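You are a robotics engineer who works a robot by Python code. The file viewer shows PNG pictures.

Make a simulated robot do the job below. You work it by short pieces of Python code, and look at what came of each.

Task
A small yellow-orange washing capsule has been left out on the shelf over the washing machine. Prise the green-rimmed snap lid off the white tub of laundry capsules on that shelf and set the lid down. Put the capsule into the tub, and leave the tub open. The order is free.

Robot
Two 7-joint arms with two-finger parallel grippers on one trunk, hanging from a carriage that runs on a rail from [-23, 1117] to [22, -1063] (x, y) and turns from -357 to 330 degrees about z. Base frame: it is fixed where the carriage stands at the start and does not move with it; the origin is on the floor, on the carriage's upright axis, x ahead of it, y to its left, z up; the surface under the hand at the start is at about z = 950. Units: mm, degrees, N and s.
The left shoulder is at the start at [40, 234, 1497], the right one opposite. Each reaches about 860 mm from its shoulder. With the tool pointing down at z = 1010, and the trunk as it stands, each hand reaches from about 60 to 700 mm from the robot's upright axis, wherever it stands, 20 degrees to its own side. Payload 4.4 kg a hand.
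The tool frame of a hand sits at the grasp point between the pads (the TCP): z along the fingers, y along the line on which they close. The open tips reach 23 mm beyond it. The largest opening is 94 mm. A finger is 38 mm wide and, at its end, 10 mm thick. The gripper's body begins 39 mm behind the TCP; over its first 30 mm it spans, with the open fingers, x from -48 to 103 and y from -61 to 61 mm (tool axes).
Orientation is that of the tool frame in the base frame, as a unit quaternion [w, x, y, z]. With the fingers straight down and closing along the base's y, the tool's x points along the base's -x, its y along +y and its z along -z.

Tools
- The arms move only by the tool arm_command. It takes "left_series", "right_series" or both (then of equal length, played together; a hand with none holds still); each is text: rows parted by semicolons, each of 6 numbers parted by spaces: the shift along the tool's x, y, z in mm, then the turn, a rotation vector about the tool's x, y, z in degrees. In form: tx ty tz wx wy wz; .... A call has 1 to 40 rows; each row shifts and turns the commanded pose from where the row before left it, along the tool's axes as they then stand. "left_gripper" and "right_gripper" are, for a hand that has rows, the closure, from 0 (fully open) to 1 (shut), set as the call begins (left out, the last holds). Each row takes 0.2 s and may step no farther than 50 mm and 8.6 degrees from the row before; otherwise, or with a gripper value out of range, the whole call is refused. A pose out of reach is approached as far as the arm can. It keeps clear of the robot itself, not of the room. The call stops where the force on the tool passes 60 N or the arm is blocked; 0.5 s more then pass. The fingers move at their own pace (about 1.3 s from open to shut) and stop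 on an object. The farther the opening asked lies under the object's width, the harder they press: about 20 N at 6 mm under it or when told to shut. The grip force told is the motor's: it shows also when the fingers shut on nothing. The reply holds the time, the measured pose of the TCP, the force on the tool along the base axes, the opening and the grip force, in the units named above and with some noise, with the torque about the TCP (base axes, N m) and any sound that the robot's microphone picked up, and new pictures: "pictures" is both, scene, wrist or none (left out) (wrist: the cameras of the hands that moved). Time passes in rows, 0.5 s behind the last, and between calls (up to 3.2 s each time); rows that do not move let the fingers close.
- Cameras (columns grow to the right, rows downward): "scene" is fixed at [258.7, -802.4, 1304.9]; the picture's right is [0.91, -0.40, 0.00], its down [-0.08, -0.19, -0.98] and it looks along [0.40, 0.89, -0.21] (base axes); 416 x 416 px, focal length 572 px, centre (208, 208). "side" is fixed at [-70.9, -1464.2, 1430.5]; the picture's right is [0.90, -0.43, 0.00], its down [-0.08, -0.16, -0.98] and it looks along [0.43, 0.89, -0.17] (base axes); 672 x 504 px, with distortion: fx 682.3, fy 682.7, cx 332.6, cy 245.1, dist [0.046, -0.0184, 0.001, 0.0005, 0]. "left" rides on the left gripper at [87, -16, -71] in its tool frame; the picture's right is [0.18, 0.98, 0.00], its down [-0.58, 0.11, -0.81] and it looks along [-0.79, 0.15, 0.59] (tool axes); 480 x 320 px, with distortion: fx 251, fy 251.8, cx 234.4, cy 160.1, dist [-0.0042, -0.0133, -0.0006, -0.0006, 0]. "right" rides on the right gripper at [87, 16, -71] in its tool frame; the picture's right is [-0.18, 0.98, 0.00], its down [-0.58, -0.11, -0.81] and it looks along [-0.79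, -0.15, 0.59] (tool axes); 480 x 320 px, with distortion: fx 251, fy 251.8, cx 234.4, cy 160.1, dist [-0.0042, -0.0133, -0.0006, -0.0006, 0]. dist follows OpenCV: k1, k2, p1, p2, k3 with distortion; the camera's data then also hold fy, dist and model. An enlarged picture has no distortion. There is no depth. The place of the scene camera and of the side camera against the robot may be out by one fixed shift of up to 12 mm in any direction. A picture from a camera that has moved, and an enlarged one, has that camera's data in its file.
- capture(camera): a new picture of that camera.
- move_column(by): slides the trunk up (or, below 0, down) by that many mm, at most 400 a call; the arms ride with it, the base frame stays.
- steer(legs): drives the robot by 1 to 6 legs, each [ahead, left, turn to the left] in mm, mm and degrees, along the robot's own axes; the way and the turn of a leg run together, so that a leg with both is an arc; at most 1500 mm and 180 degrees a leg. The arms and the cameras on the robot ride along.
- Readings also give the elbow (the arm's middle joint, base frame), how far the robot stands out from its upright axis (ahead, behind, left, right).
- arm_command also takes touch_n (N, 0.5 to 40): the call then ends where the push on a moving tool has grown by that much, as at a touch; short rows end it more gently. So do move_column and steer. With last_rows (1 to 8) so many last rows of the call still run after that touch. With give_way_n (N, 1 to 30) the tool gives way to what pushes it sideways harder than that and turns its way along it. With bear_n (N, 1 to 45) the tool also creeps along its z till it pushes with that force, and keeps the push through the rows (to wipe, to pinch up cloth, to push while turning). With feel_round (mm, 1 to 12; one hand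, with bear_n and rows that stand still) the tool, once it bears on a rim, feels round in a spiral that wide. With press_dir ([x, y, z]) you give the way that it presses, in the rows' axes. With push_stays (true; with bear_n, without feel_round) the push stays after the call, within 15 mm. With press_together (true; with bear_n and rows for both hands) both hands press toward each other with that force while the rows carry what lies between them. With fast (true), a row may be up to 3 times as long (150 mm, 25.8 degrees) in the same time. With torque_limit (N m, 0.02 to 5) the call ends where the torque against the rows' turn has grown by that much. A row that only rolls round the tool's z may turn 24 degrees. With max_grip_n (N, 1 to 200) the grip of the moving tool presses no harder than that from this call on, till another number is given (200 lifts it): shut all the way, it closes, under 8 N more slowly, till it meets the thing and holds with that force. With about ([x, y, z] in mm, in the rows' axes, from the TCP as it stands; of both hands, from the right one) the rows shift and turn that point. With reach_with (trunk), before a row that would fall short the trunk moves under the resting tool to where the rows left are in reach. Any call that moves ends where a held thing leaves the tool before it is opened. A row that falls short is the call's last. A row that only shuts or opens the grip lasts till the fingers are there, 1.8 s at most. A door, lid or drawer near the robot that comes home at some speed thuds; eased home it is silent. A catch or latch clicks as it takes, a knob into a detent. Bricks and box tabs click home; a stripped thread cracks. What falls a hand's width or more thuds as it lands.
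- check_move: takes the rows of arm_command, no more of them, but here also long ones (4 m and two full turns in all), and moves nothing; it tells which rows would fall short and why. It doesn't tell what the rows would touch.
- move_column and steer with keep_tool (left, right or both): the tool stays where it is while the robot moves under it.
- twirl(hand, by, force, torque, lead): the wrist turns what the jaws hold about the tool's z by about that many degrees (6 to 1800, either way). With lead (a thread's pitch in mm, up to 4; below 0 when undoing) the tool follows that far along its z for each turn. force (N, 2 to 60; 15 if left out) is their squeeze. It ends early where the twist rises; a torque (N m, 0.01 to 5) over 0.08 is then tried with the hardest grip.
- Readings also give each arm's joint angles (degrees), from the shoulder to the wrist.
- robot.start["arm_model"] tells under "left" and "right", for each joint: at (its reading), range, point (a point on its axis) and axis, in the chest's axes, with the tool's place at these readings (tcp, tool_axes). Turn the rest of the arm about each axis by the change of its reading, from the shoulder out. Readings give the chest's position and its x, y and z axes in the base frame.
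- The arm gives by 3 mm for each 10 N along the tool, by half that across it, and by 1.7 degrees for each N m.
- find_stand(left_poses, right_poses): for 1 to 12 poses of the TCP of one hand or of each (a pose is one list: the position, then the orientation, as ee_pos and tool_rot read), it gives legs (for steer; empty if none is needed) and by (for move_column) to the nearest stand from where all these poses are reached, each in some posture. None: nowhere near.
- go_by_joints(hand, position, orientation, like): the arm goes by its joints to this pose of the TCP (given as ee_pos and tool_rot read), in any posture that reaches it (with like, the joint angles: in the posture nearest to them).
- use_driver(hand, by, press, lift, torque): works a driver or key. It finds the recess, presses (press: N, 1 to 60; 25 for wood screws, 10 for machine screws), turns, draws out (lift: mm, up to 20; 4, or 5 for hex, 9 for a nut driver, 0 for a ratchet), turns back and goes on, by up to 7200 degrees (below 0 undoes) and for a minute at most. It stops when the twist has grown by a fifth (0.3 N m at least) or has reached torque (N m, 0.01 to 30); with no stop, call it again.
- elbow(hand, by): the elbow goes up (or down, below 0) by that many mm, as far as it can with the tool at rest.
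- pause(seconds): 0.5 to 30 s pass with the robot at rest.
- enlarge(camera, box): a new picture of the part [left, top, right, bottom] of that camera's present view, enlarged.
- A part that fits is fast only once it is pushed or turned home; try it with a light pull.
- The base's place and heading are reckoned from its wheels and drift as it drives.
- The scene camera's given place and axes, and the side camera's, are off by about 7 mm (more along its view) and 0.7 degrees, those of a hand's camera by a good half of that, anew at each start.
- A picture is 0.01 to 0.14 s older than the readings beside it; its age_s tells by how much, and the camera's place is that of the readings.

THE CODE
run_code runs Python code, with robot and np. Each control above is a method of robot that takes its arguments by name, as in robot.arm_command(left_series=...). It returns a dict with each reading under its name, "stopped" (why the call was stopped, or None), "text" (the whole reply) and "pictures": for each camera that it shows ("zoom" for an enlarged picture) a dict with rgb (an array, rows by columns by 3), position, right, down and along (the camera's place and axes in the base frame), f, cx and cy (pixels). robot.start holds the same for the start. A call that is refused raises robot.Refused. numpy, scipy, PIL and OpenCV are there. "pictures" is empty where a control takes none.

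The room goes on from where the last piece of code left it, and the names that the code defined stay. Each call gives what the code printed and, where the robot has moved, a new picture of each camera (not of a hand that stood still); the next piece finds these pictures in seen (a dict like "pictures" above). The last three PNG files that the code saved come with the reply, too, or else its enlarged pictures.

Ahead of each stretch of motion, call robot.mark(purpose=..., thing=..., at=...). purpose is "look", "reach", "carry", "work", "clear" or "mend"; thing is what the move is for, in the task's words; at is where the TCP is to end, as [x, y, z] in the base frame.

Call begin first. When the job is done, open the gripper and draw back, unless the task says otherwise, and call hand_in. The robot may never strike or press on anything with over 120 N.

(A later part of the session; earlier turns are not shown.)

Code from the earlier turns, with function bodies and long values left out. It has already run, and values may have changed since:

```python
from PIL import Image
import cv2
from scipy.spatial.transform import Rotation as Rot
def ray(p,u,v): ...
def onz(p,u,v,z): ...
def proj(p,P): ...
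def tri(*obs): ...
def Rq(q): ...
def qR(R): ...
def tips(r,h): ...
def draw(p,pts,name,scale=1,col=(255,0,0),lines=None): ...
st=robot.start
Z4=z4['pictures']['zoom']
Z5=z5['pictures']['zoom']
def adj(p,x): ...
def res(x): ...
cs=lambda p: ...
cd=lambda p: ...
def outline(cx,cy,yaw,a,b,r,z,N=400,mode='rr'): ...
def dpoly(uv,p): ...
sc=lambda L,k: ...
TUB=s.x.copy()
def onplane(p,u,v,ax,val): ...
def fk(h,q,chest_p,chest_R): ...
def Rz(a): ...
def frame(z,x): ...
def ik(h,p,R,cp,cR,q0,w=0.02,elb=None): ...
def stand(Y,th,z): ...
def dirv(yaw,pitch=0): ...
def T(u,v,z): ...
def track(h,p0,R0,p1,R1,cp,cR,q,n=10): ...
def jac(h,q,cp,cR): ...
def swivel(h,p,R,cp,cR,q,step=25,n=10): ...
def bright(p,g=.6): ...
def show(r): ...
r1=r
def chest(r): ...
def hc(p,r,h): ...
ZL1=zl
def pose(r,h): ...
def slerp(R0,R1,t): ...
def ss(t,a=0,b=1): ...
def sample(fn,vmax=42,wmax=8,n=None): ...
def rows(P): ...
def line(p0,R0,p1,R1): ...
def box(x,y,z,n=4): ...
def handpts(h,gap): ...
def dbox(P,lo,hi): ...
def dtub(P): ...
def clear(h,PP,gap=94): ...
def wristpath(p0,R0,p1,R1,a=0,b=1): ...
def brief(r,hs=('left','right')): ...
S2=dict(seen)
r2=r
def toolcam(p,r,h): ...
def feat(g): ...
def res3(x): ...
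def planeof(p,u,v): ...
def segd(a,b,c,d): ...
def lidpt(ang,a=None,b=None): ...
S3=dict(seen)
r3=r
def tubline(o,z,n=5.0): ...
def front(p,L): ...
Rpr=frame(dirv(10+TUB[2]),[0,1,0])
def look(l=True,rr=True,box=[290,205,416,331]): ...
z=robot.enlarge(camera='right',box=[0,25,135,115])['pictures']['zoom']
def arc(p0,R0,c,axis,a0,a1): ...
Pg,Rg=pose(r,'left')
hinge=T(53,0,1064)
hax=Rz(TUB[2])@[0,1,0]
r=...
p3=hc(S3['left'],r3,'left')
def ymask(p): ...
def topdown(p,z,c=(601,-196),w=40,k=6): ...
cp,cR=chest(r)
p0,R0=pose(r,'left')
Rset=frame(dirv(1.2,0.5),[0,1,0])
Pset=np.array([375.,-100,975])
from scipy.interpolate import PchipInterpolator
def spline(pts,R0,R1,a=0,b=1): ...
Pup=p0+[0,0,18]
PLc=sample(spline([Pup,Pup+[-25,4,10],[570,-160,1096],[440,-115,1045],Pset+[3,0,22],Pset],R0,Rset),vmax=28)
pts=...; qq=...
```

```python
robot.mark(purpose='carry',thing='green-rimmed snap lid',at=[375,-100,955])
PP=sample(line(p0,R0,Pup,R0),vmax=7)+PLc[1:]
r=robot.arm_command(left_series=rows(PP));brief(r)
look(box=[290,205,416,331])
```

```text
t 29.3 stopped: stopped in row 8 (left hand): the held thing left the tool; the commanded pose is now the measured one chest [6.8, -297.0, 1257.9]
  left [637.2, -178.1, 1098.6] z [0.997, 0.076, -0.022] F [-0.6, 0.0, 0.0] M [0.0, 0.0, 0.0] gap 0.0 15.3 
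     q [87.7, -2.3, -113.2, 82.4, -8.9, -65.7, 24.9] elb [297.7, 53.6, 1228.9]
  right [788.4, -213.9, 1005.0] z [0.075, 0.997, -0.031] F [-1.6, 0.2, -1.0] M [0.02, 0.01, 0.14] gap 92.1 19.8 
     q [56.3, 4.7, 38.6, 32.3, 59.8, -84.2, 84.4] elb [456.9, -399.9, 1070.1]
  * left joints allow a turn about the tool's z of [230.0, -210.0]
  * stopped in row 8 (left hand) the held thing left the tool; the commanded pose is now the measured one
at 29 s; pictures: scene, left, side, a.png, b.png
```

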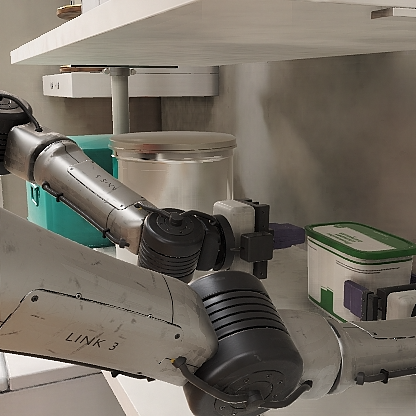

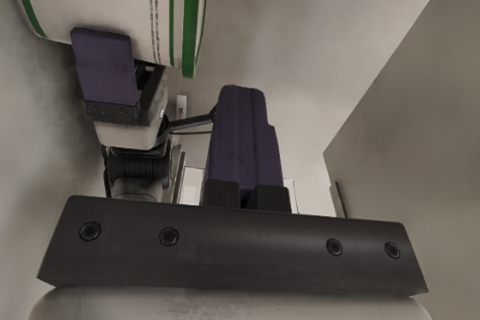

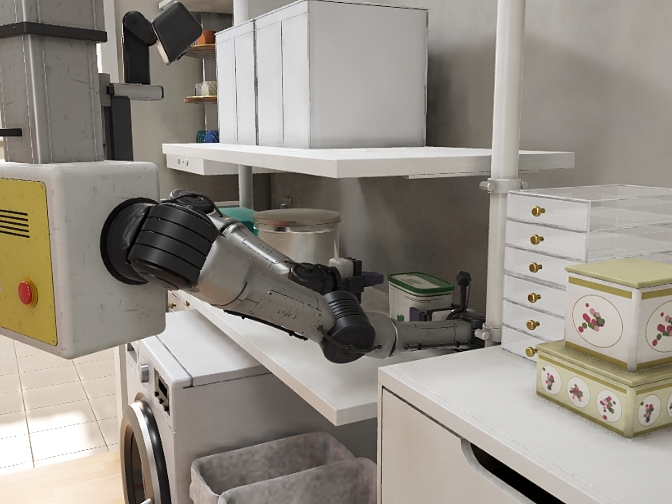

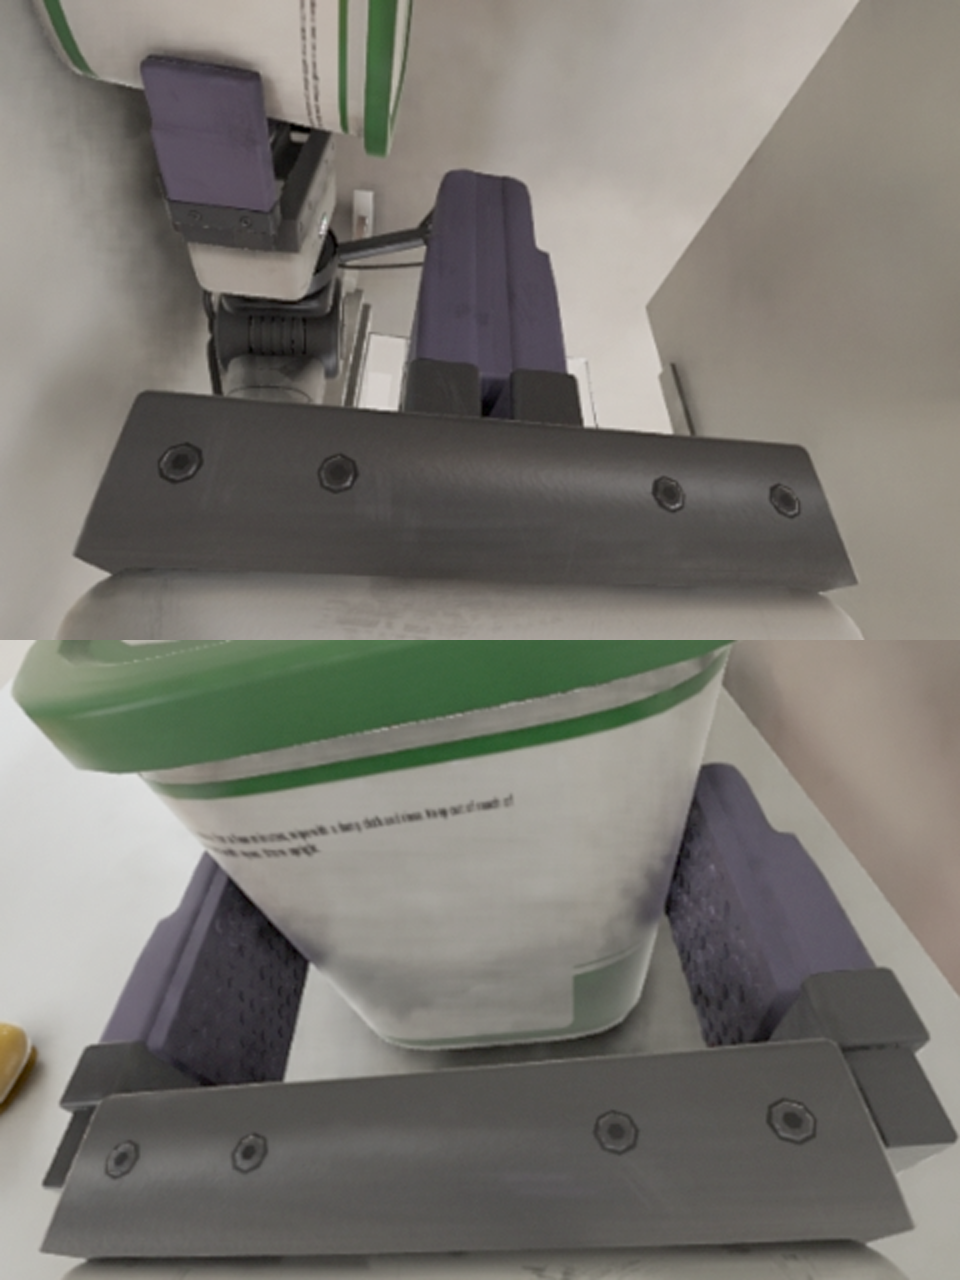

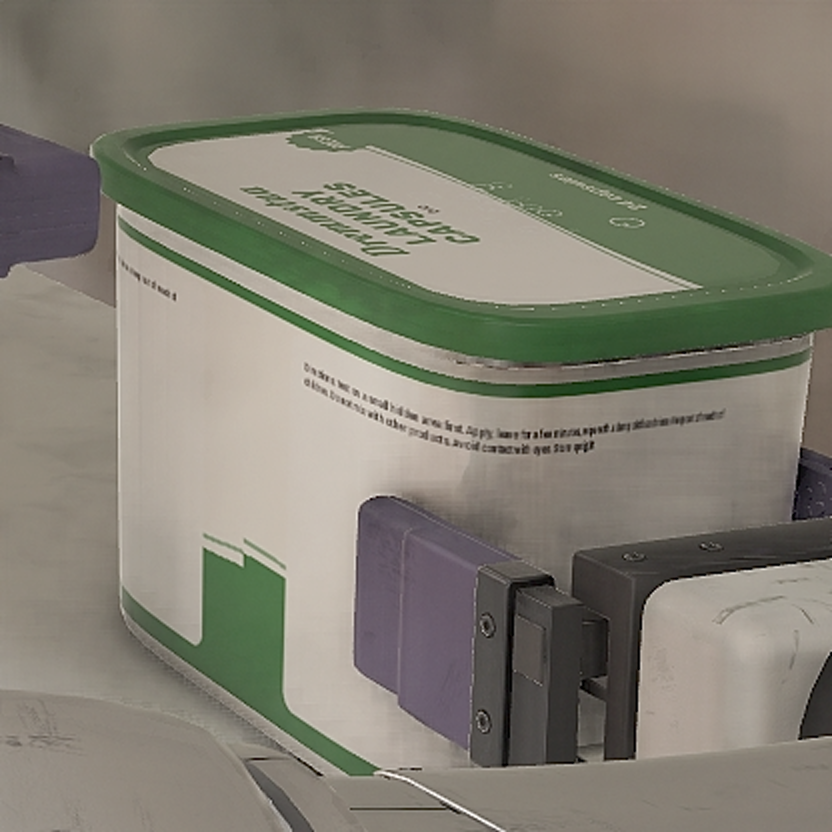

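```python
p0,R0=pose(r,'left');Pg2=np.array([718.6,-196.6,1064.3]);ax_=Rpr[:,2]
PP=sample(spline([p0,Pg2-45*ax_+[0,2,6],Pg2-14*ax_],R0,Rpr),vmax=22)+sample(line(Pg2-14*ax_,Rpr,Pg2,Rpr),vmax=6)[1:]
robot.mark(purpose='mend',thing='green-rimmed snap lid',at=Pg2.round().tolist())
r=robot.arm_command(left_series=rows(PP),left_gripper=0.76);brief(r)
look()
```

```text
t 31.4 stopped: None chest [6.8, -296.9, 1257.8]
  left [718.6, -198.0, 1064.7] z [0.996, 0.094, 0.0] F [-0.4, -0.1, -0.5] M [0.02, -0.01, 0.0] gap 23.0 0.0 
     q [80.4, -15.8, -114.3, 50.3, -13.0, -50.8, 29.6] elb [311.1, -38.2, 1186.8]
  right [788.2, -213.8, 1005.0] z [0.076, 0.997, -0.032] F [-1.0, 1.5, -0.6] M [-0.01, 0.01, 0.03] gap 92.1 20.2 
     q [56.1, 4.6, 38.6, 32.7, 59.8, -84.2, 84.6] elb [454.3, -398.1, 1071.3]
  * left joints allow a turn about the tool's z of [220.0, -180.0]
at 31 s; pictures: scene, left, side, a.png, b.png
```

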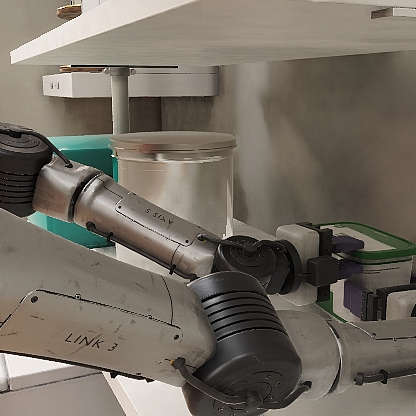

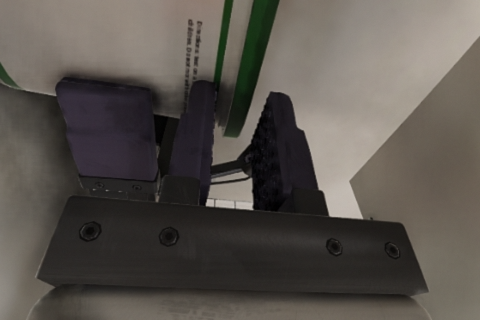

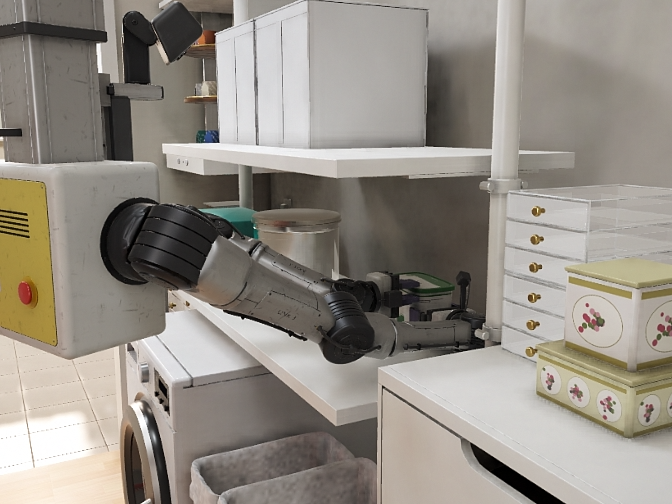

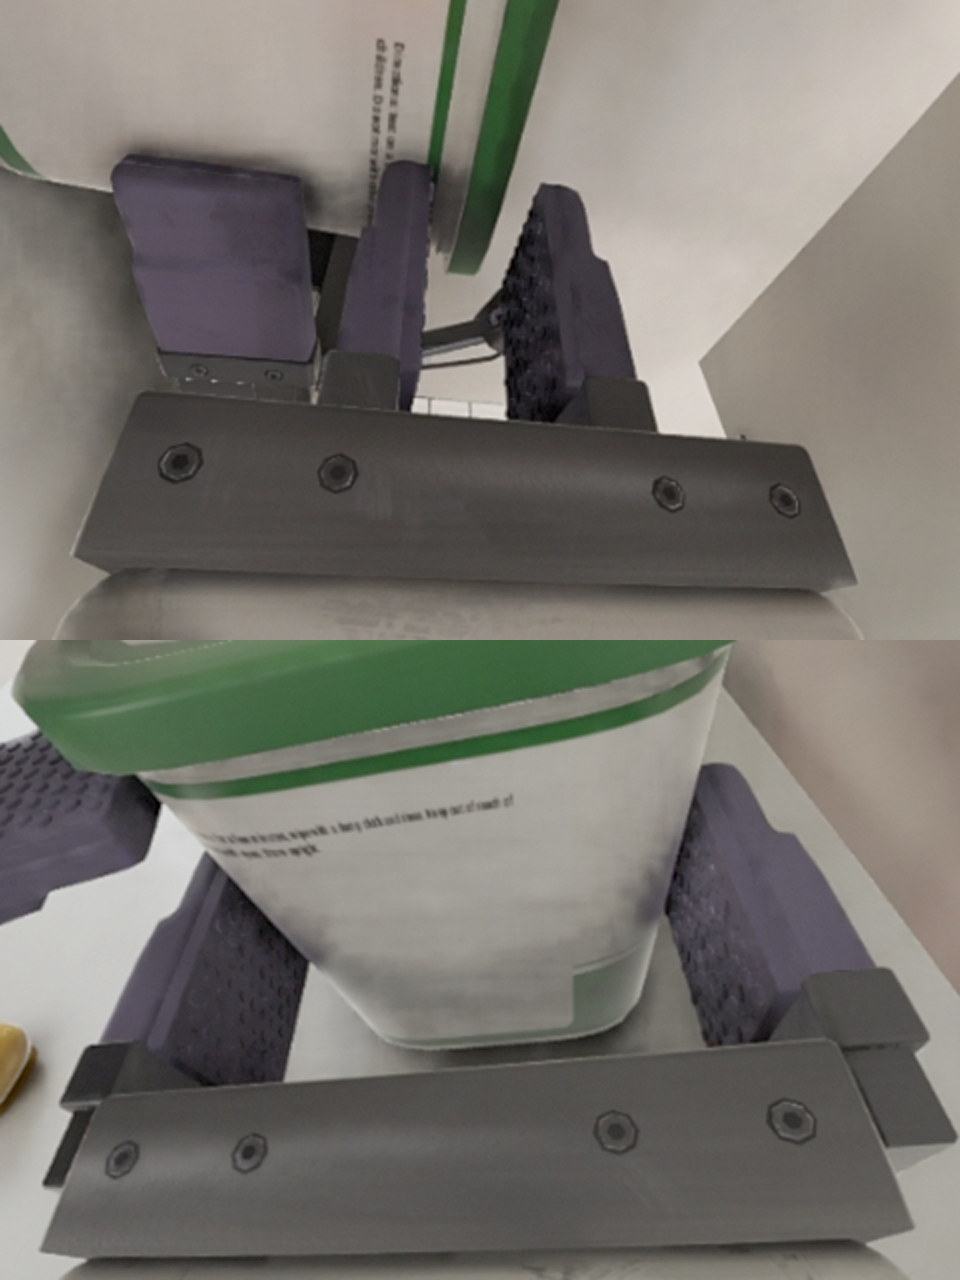

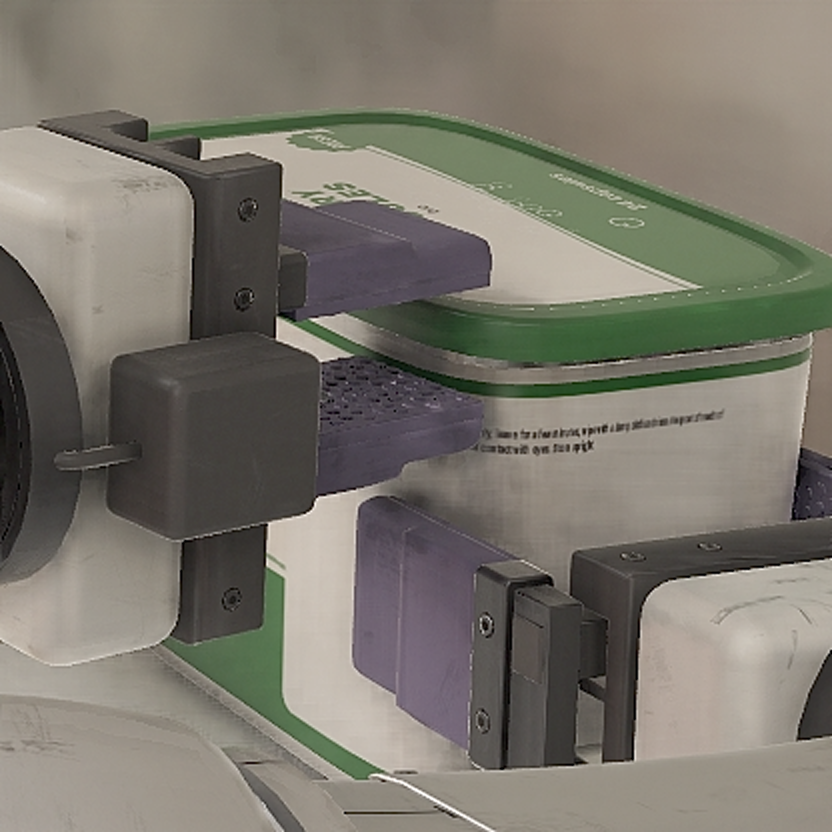

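```python
robot.mark(purpose='mend',thing='green-rimmed snap lid',at=[718,-198,1079])
r=robot.arm_command(left_series='0 0.8 0 0 0 0; 0 0 0 0 0 0; 0 0 0 0 0 0; 0 0 0 0 0 0',left_gripper=1.0);brief(r,['left'])
if 2<r['left_finger_gap']<12:
    r=robot.arm_command(left_series='0 3 0 -0.3 0 0; 0 6 0 -1.2 0 0.4; 0 5 0 -1.5 0 0.6');brief(r)
look()
```

```text
t 33.0 stopped: None chest [6.8, -296.8, 1257.8]
  left [717.6, -198.0, 1065.2] z [0.995, 0.096, 0.0] F [0.8, 1.2, 1.3] M [0.04, -0.01, 0.03] gap 8.8 19.8 
     q [80.5, -15.8, -114.2, 50.4, -12.9, -50.8, 29.4] elb [311.1, -38.2, 1186.8]
  * left_mean force [0.22, 0.56, 0.69]
  * right_mean force [-0.54, -0.66, 0.0]
  * left joints allow a turn about the tool's z of [220.0, -180.0]
t 34.0 stopped: None chest [6.8, -296.8, 1257.8]
  left [717.8, -198.1, 1078.4] z [0.994, 0.094, 0.052] F [-0.3, 0.2, 0.4] M [-0.01, 0.05, 0.0] gap 8.8 19.8 
     q [81.2, -15.5, -114.2, 51.1, -15.4, -52.5, 30.1] elb [312.6, -37.4, 1191.1]
  right [788.2, -213.8, 1005.0] z [0.071, 0.997, -0.031] F [-0.5, -0.2, -0.7] M [0.02, 0.04, 0.06] gap 92.1 20.4 
     q [56.2, 4.6, 38.6, 32.6, 59.8, -84.2, 84.6] elb [455.9, -397.5, 1069.7]
  * left joints allow a turn about the tool's z of [220.0, -180.0]
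at 34 s; pictures: scene, left, side, a.png, b.png
```

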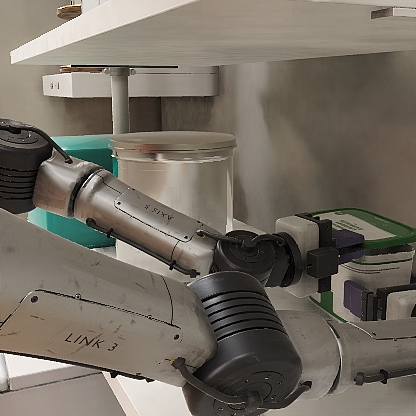

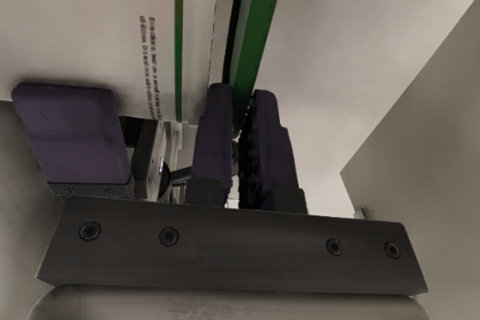

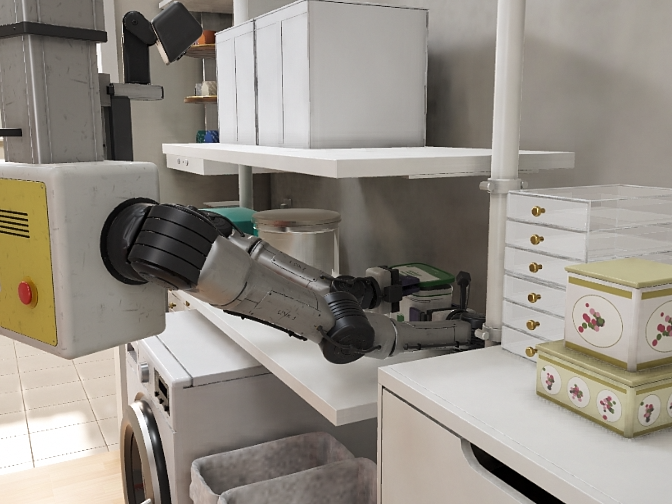

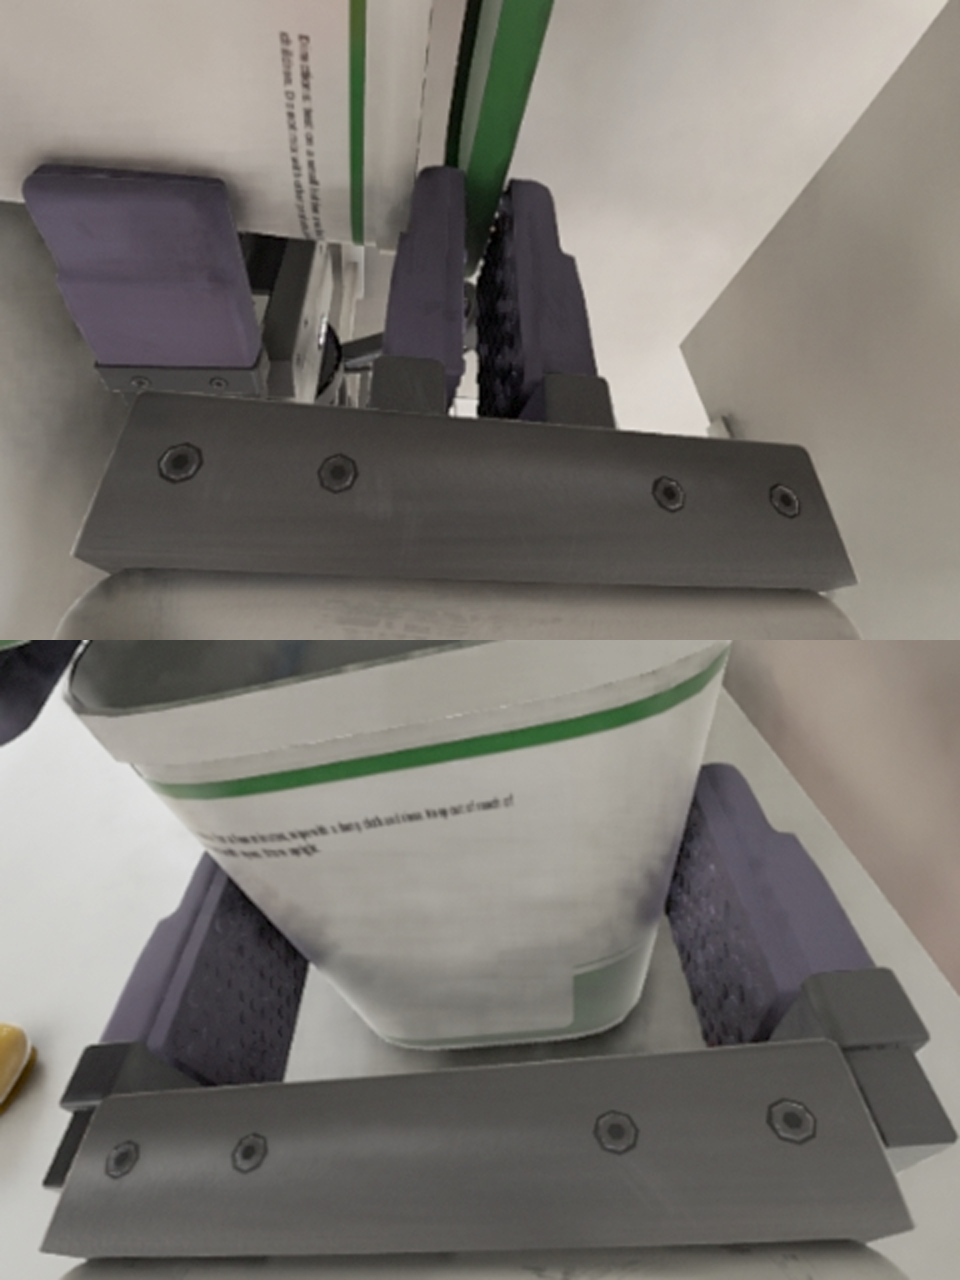

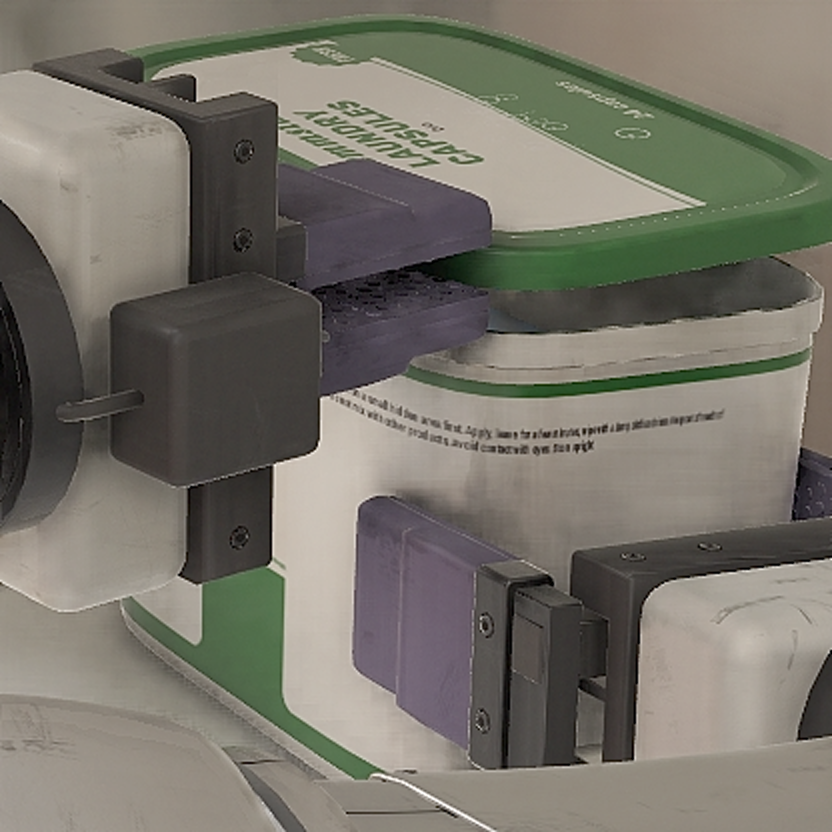

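```python
p0,R0=pose(r,'left');uu=Rz(TUB[2])@[1,0,0];Rrest=frame(dirv(10+TUB[2],-3),[0,1,0])
Prest=p0-20*uu;Prest[2]=1067
robot.mark(purpose='mend',thing='green-rimmed snap lid',at=Prest.round().tolist())
PP=sample(spline([p0,p0-10*uu-[0,0,1],p0-17*uu-[0,0,5],Prest],R0,Rrest),vmax=6)
r=robot.arm_command(left_series=rows(PP));brief(r)
look()
```

```text
t 35.6 stopped: None chest [6.8, -296.8, 1257.8]
  left [697.7, -197.3, 1065.6] z [0.994, 0.093, 0.049] F [0.0, 0.0, 0.1] M [-0.02, 0.0, -0.02] gap 8.8 20.2 
     q [80.5, -12.6, -113.8, 57.9, -16.6, -56.8, 30.5] elb [311.4, -16.3, 1185.8]
  right [788.2, -213.9, 1005.0] z [0.071, 0.997, -0.031] F [-0.1, -0.7, -0.4] M [0.01, 0.01, 0.03] gap 92.1 20.0 
     q [56.2, 4.6, 38.6, 32.6, 59.8, -84.2, 84.6] elb [455.9, -397.5, 1069.7]
  * left joints allow a turn about the tool's z of [220.0, -190.0]
at 36 s; pictures: scene, left, side, a.png, b.png
```

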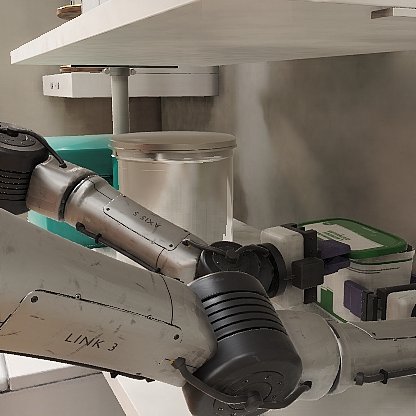

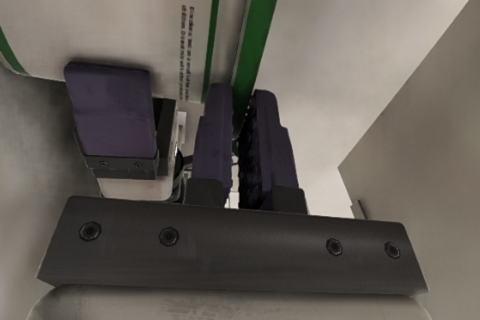

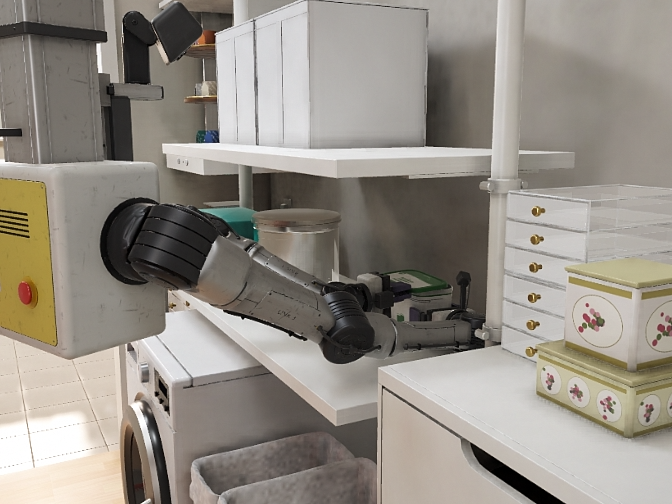

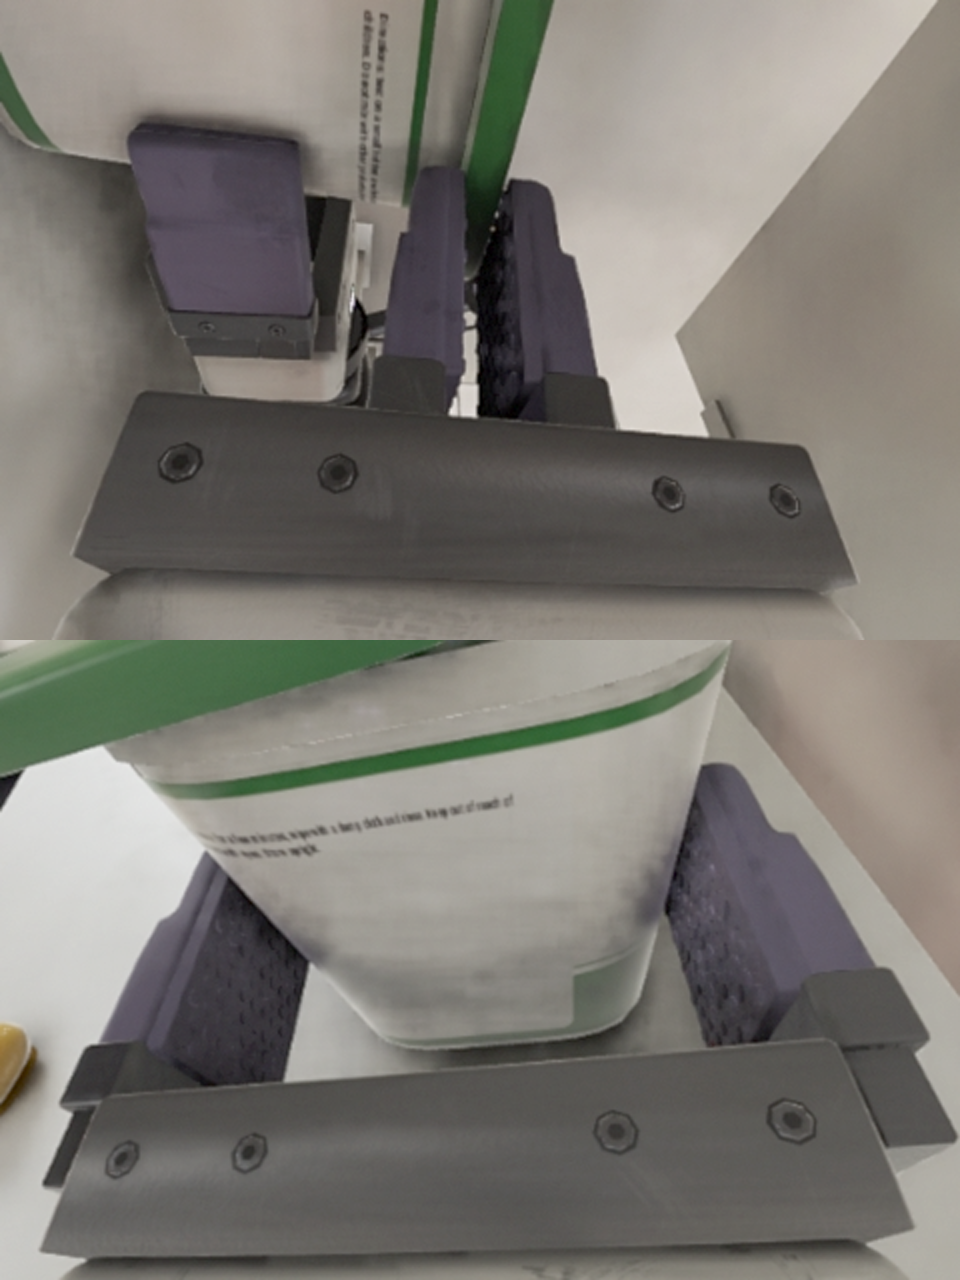

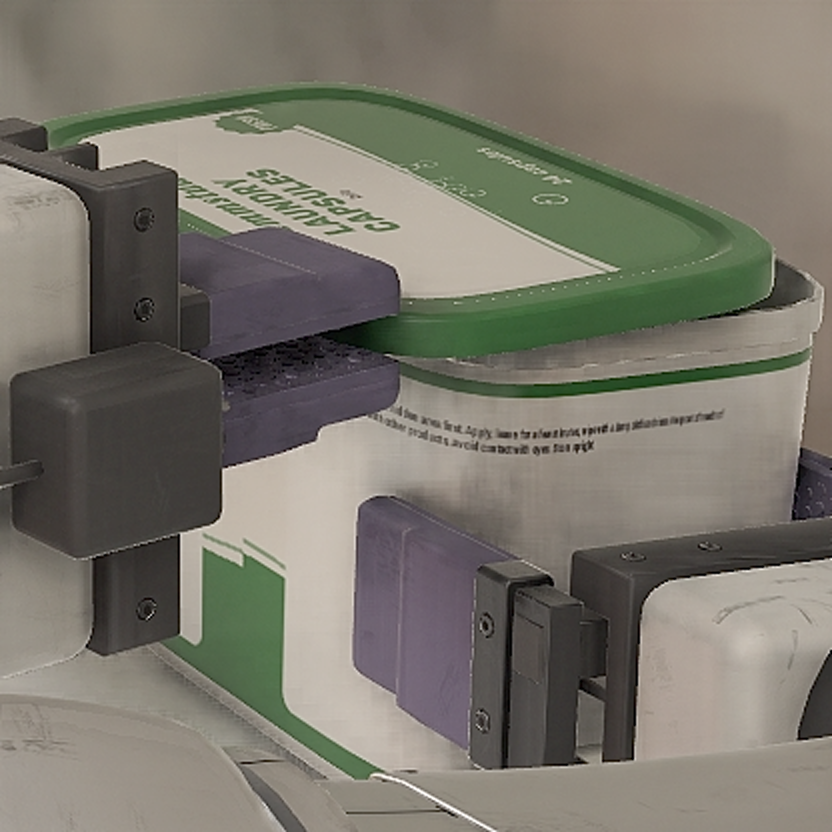

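```python
robot.mark(purpose='mend',thing='green-rimmed snap lid',at=[709,-196,1065])
Z0='0 0 0 0 0 0'
r=robot.arm_command(left_series='; '.join([Z0]*3+['0 -1 4 0 0 0','0 0 5 0 0 0','0 0 2 0 0 0']),left_gripper=0.78);brief(r,['left'])
look(rr=False)
```

```text
t 37.5 stopped: None chest [6.8, -296.9, 1257.8]
  left [708.6, -195.5, 1069.1] z [0.994, 0.095, 0.055] F [-0.4, -0.4, -0.6] M [0.04, 0.01, 0.0] gap 20.6 0.1 
     q [79.9, -14.0, -113.5, 53.6, -17.4, -54.2, 31.4] elb [309.5, -26.1, 1180.2]
  * left joints allow a turn about the tool's z of [220.0, -180.0]
at 38 s; pictures: scene, left, side, a.png, b.png
```

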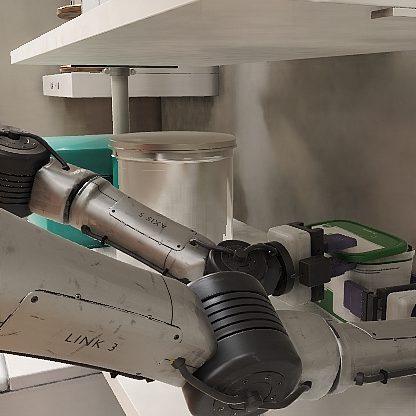

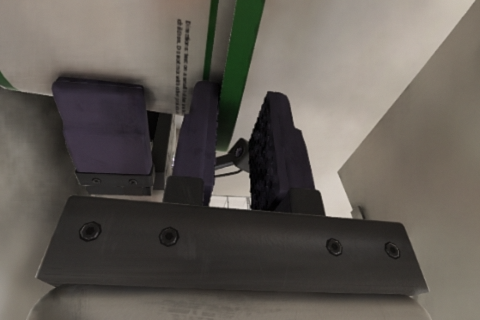

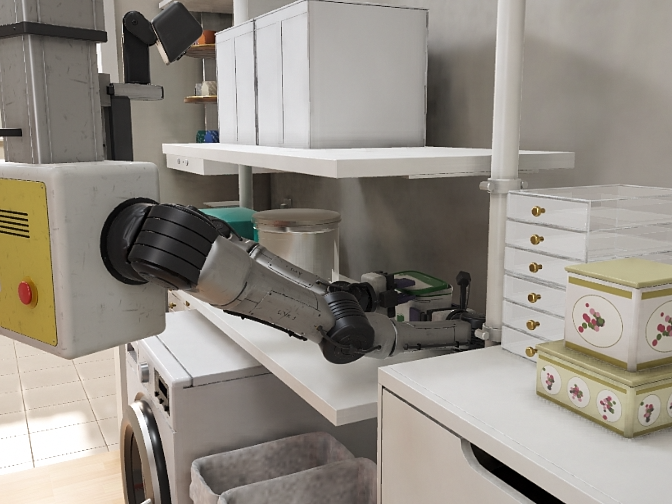

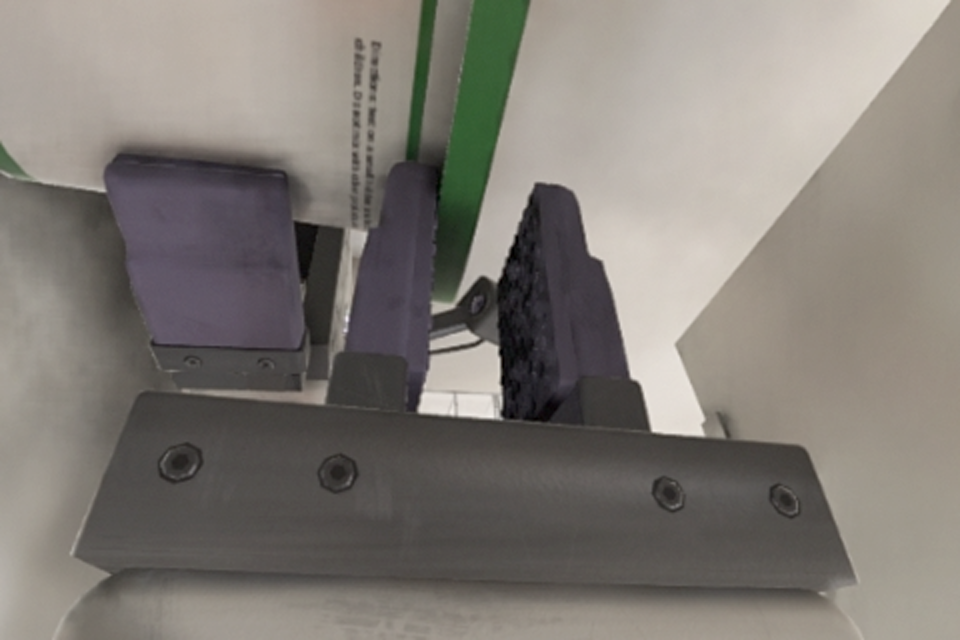

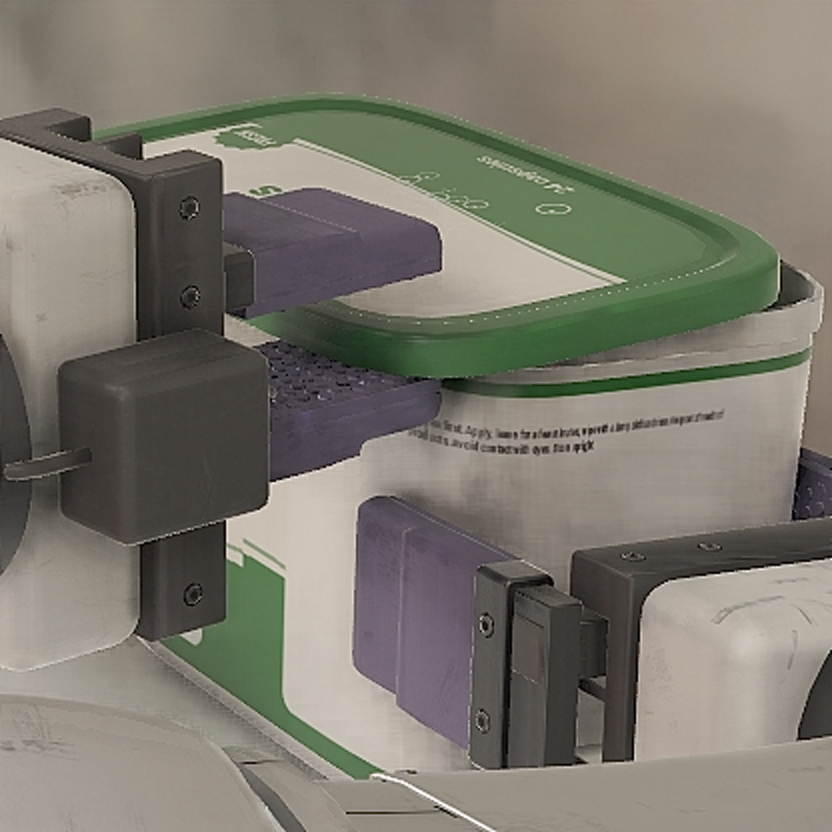

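```python
r=robot.arm_command(left_series=Z0,left_gripper=1.0);brief(r,['left'])
if 2<r['left_finger_gap']<12:
    robot.mark(purpose='carry',thing='green-rimmed snap lid',at=[375,-100,955])
    p0,R0=pose(r,'left');Pup=p0+[0,0,22]
    r=robot.arm_command(left_series=rows(sample(line(p0,R0,Pup,R0),vmax=9)));brief(r,['left'])
look(rr=False,box=[280,185,416,321])
```

```text
t 38.5 stopped: None chest [6.8, -296.8, 1257.8]
  left [708.5, -195.7, 1068.9] z [0.994, 0.095, 0.055] F [0.5, -0.3, 0.2] M [0.0, 0.01, 0.02] gap 8.6 20.4 
     q [79.9, -14.0, -113.5, 53.6, -17.4, -54.2, 31.4] elb [309.5, -26.1, 1180.2]
  * left_mean force [-0.11, -0.06, 0.01]
  * right_mean force [-0.2, -0.21, -0.08]
  * left joints allow a turn about the tool's z of [220.0, -180.0]
t 39.8 stopped: None chest [6.8, -296.8, 1258.1]
  left [711.1, -194.8, 1089.2] z [0.994, 0.095, 0.055] F [-0.7, 0.9, 0.3] M [0.02, 0.04, 0.04] gap 8.6 19.7 
     q [82.8, -13.4, -113.6, 56.2, -14.4, -54.9, 30.2] elb [313.4, -17.6, 1200.9]
  * left joints allow a turn about the tool's z of [220.0, -190.0]
at 40 s; pictures: scene, left, side, a.png, b.png
```

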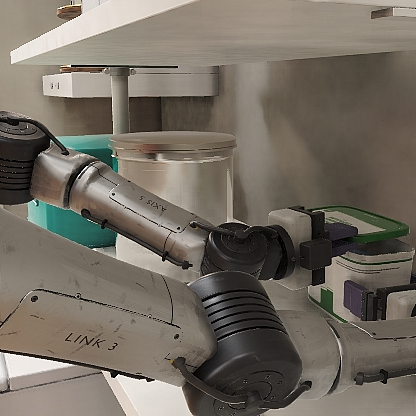

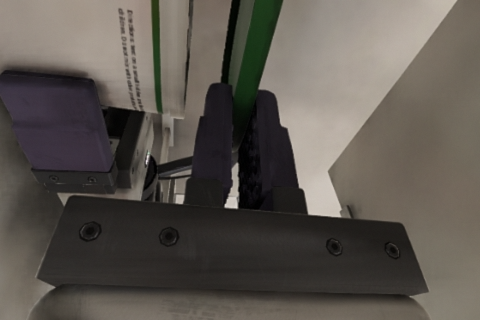

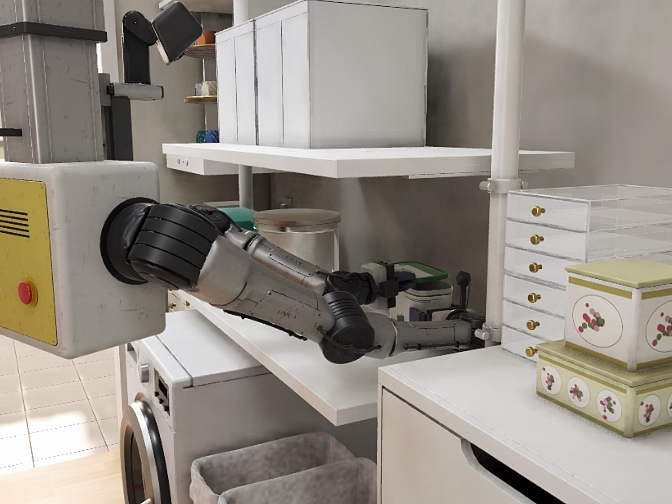

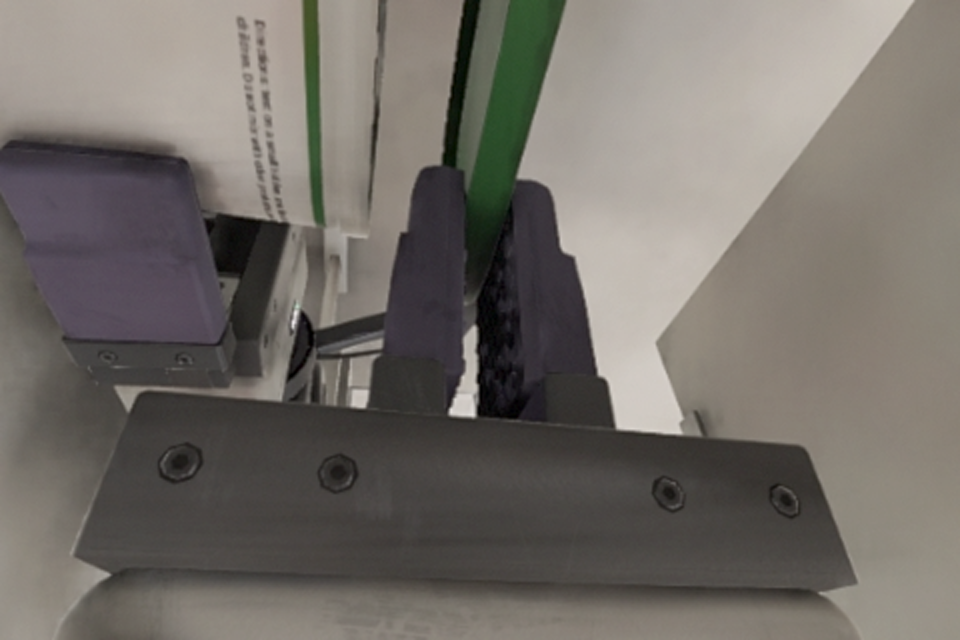

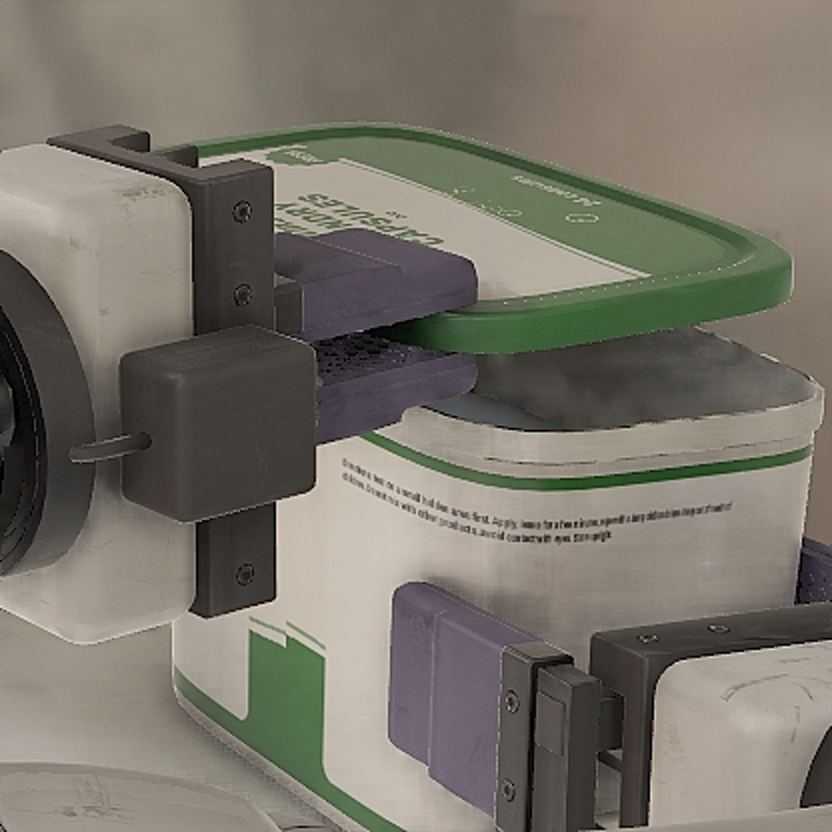

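```python
p0,R0=pose(r,'left');Rset=frame(dirv(1.2,0),[0,1,0]);Pset=np.array([375.,-100,972])
PLc=sample(spline([p0,p0+[-25,4,3],[570,-160,1092],[440,-115,1043],Pset+[3,0,22],Pset],R0,Rset),vmax=26)
r=robot.arm_command(left_series=rows(PLc));brief(r)
pl=hc(robot.capture(camera='left')['pictures']['left'],r,'left');PL5=pl
edge=lambda z,dx=0:np.array([[409.3+dx-.0206*(y+472),y,z] for y in np.linspace(-470,100,200)])
draw(pl,None,'a.png',3,lines=[front(pl,edge(950)),front(pl,edge(921))])
z=robot.enlarge(camera='side',box=[190,250,358,376])
```

```text
t 43.5 stopped: None chest [6.0, -297.0, 1256.8]
  left [374.1, -101.0, 971.8] z [1.0, 0.022, -0.002] F [0.2, -0.3, -0.6] M [-0.03, 0.02, 0.03] gap 8.6 20.0 
     q [68.6, 24.7, -124.2, 122.6, -43.1, -88.5, 21.5] elb [175.7, 187.8, 1113.2]
  right [787.1, -213.8, 1004.1] z [0.074, 0.997, -0.03] F [-0.8, 0.3, 0.3] M [-0.02, 0.04, -0.02] gap 92.1 20.3 
     q [56.1, 4.6, 38.6, 32.8, 59.8, -84.2, 84.7] elb [454.0, -398.2, 1070.5]
  * left joints allow a turn about the tool's z of [210.0, -290.0]
at 44 s; pictures: scene, left, side, a.png
```

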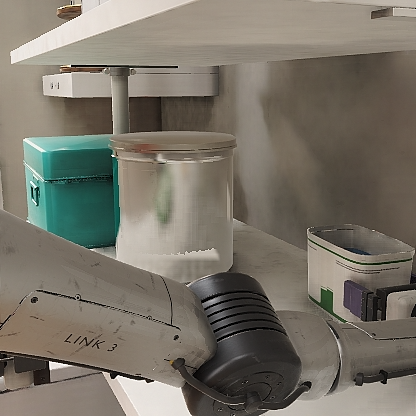

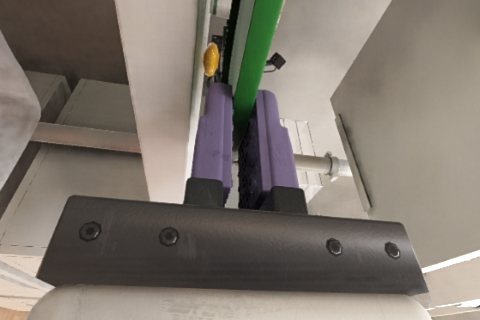

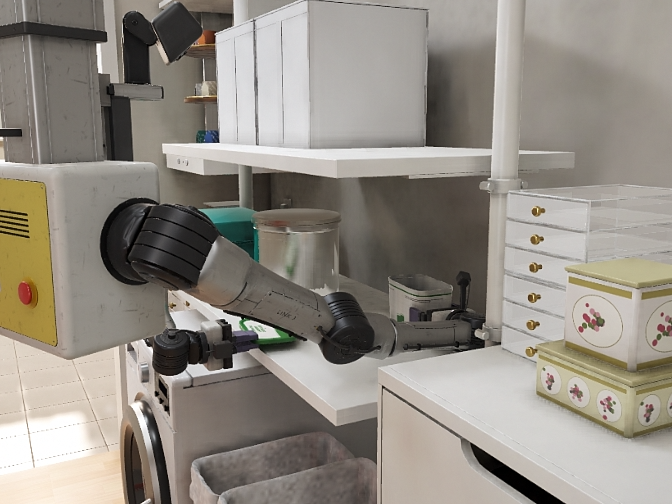

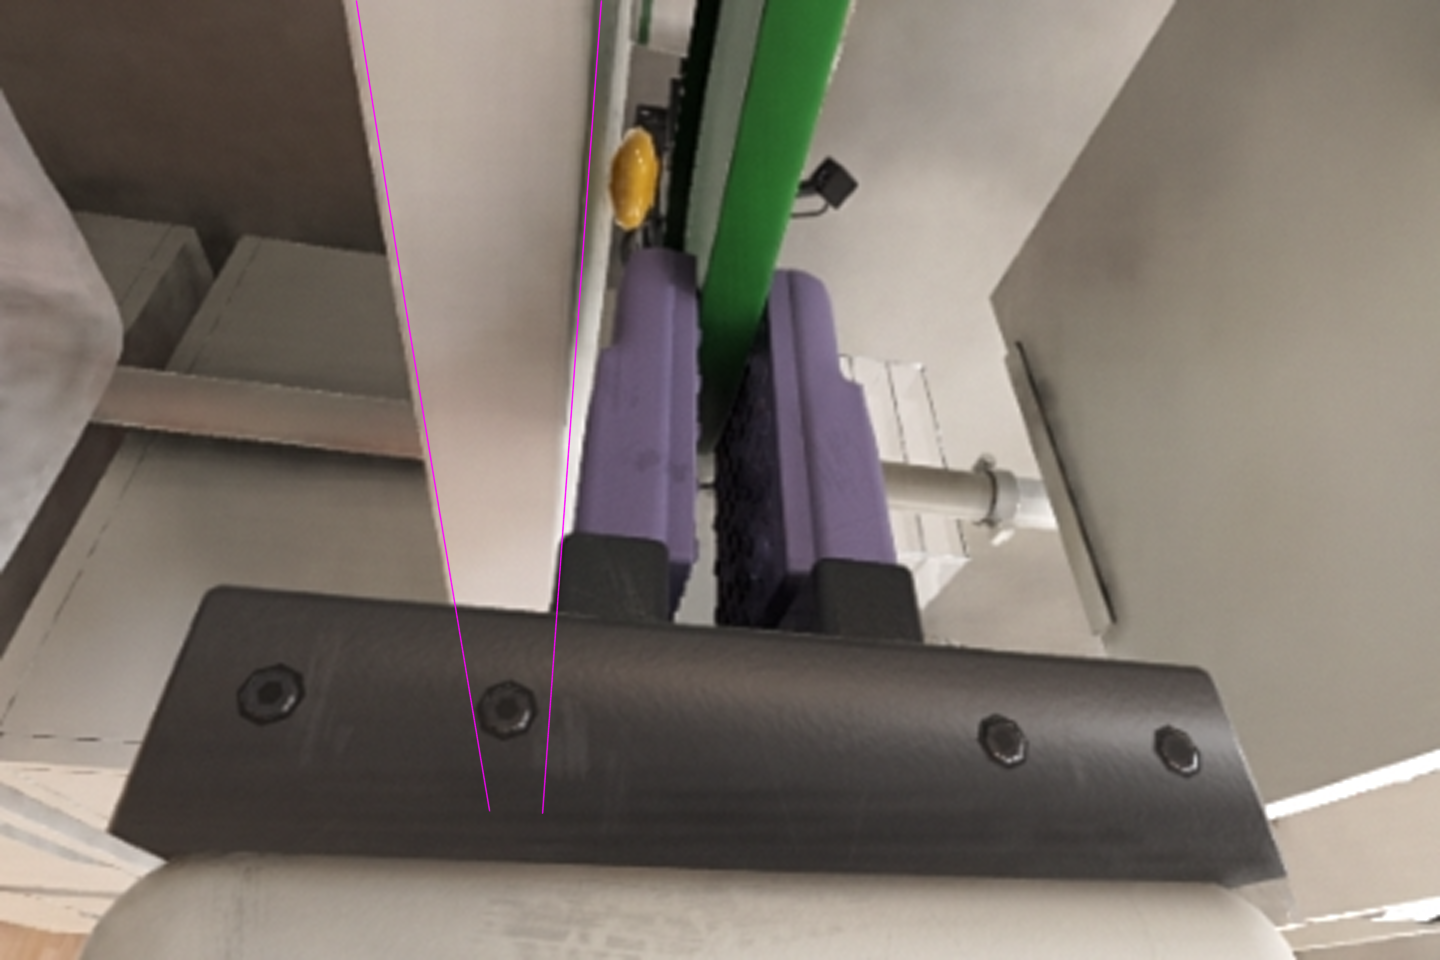

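```python
r=robot.arm_command(left_series='0 -4 0.5 0 0 0; 0 -5 0.5 0 0 0; 0 -4 0 0 0 0; 0 -2 0 0 0 0; 0 -1.5 0 0 0 0; 0 -1 0 0 0 0; 0 -1 0 0 0 0',touch_n=1.5);brief(r,['left'])
look(rr=False)
z=robot.enlarge(camera='side',box=[190,290,302,374])['pictures']['zoom'];draw(z,None,'c.png');
```

```text
t 45.9 stopped: stopped in row 7 (left hand): the force on the tool changed by as much as was asked; the commanded pose now lies on the row's line, as far along as the tool got chest [6.1, -296.9, 1256.8]
  left [373.8, -100.2, 954.6] z [1.0, 0.022, -0.002] F [-0.4, 0.1, 0.3] M [0.02, -0.07, 0.02] gap 8.6 20.0 
     q [66.8, 24.4, -124.7, 119.9, -44.8, -87.8, 22.8] elb [171.2, 184.8, 1105.2]
  * left joints allow a turn about the tool's z of [210.0, -300.0]
  * stopped in row 7 (left hand) the force on the tool changed by as much as was asked; the commanded pose now lies on the row's line, as far along as the tool got
at 46 s; pictures: scene, left, side, a.png, b.png, c.png
```

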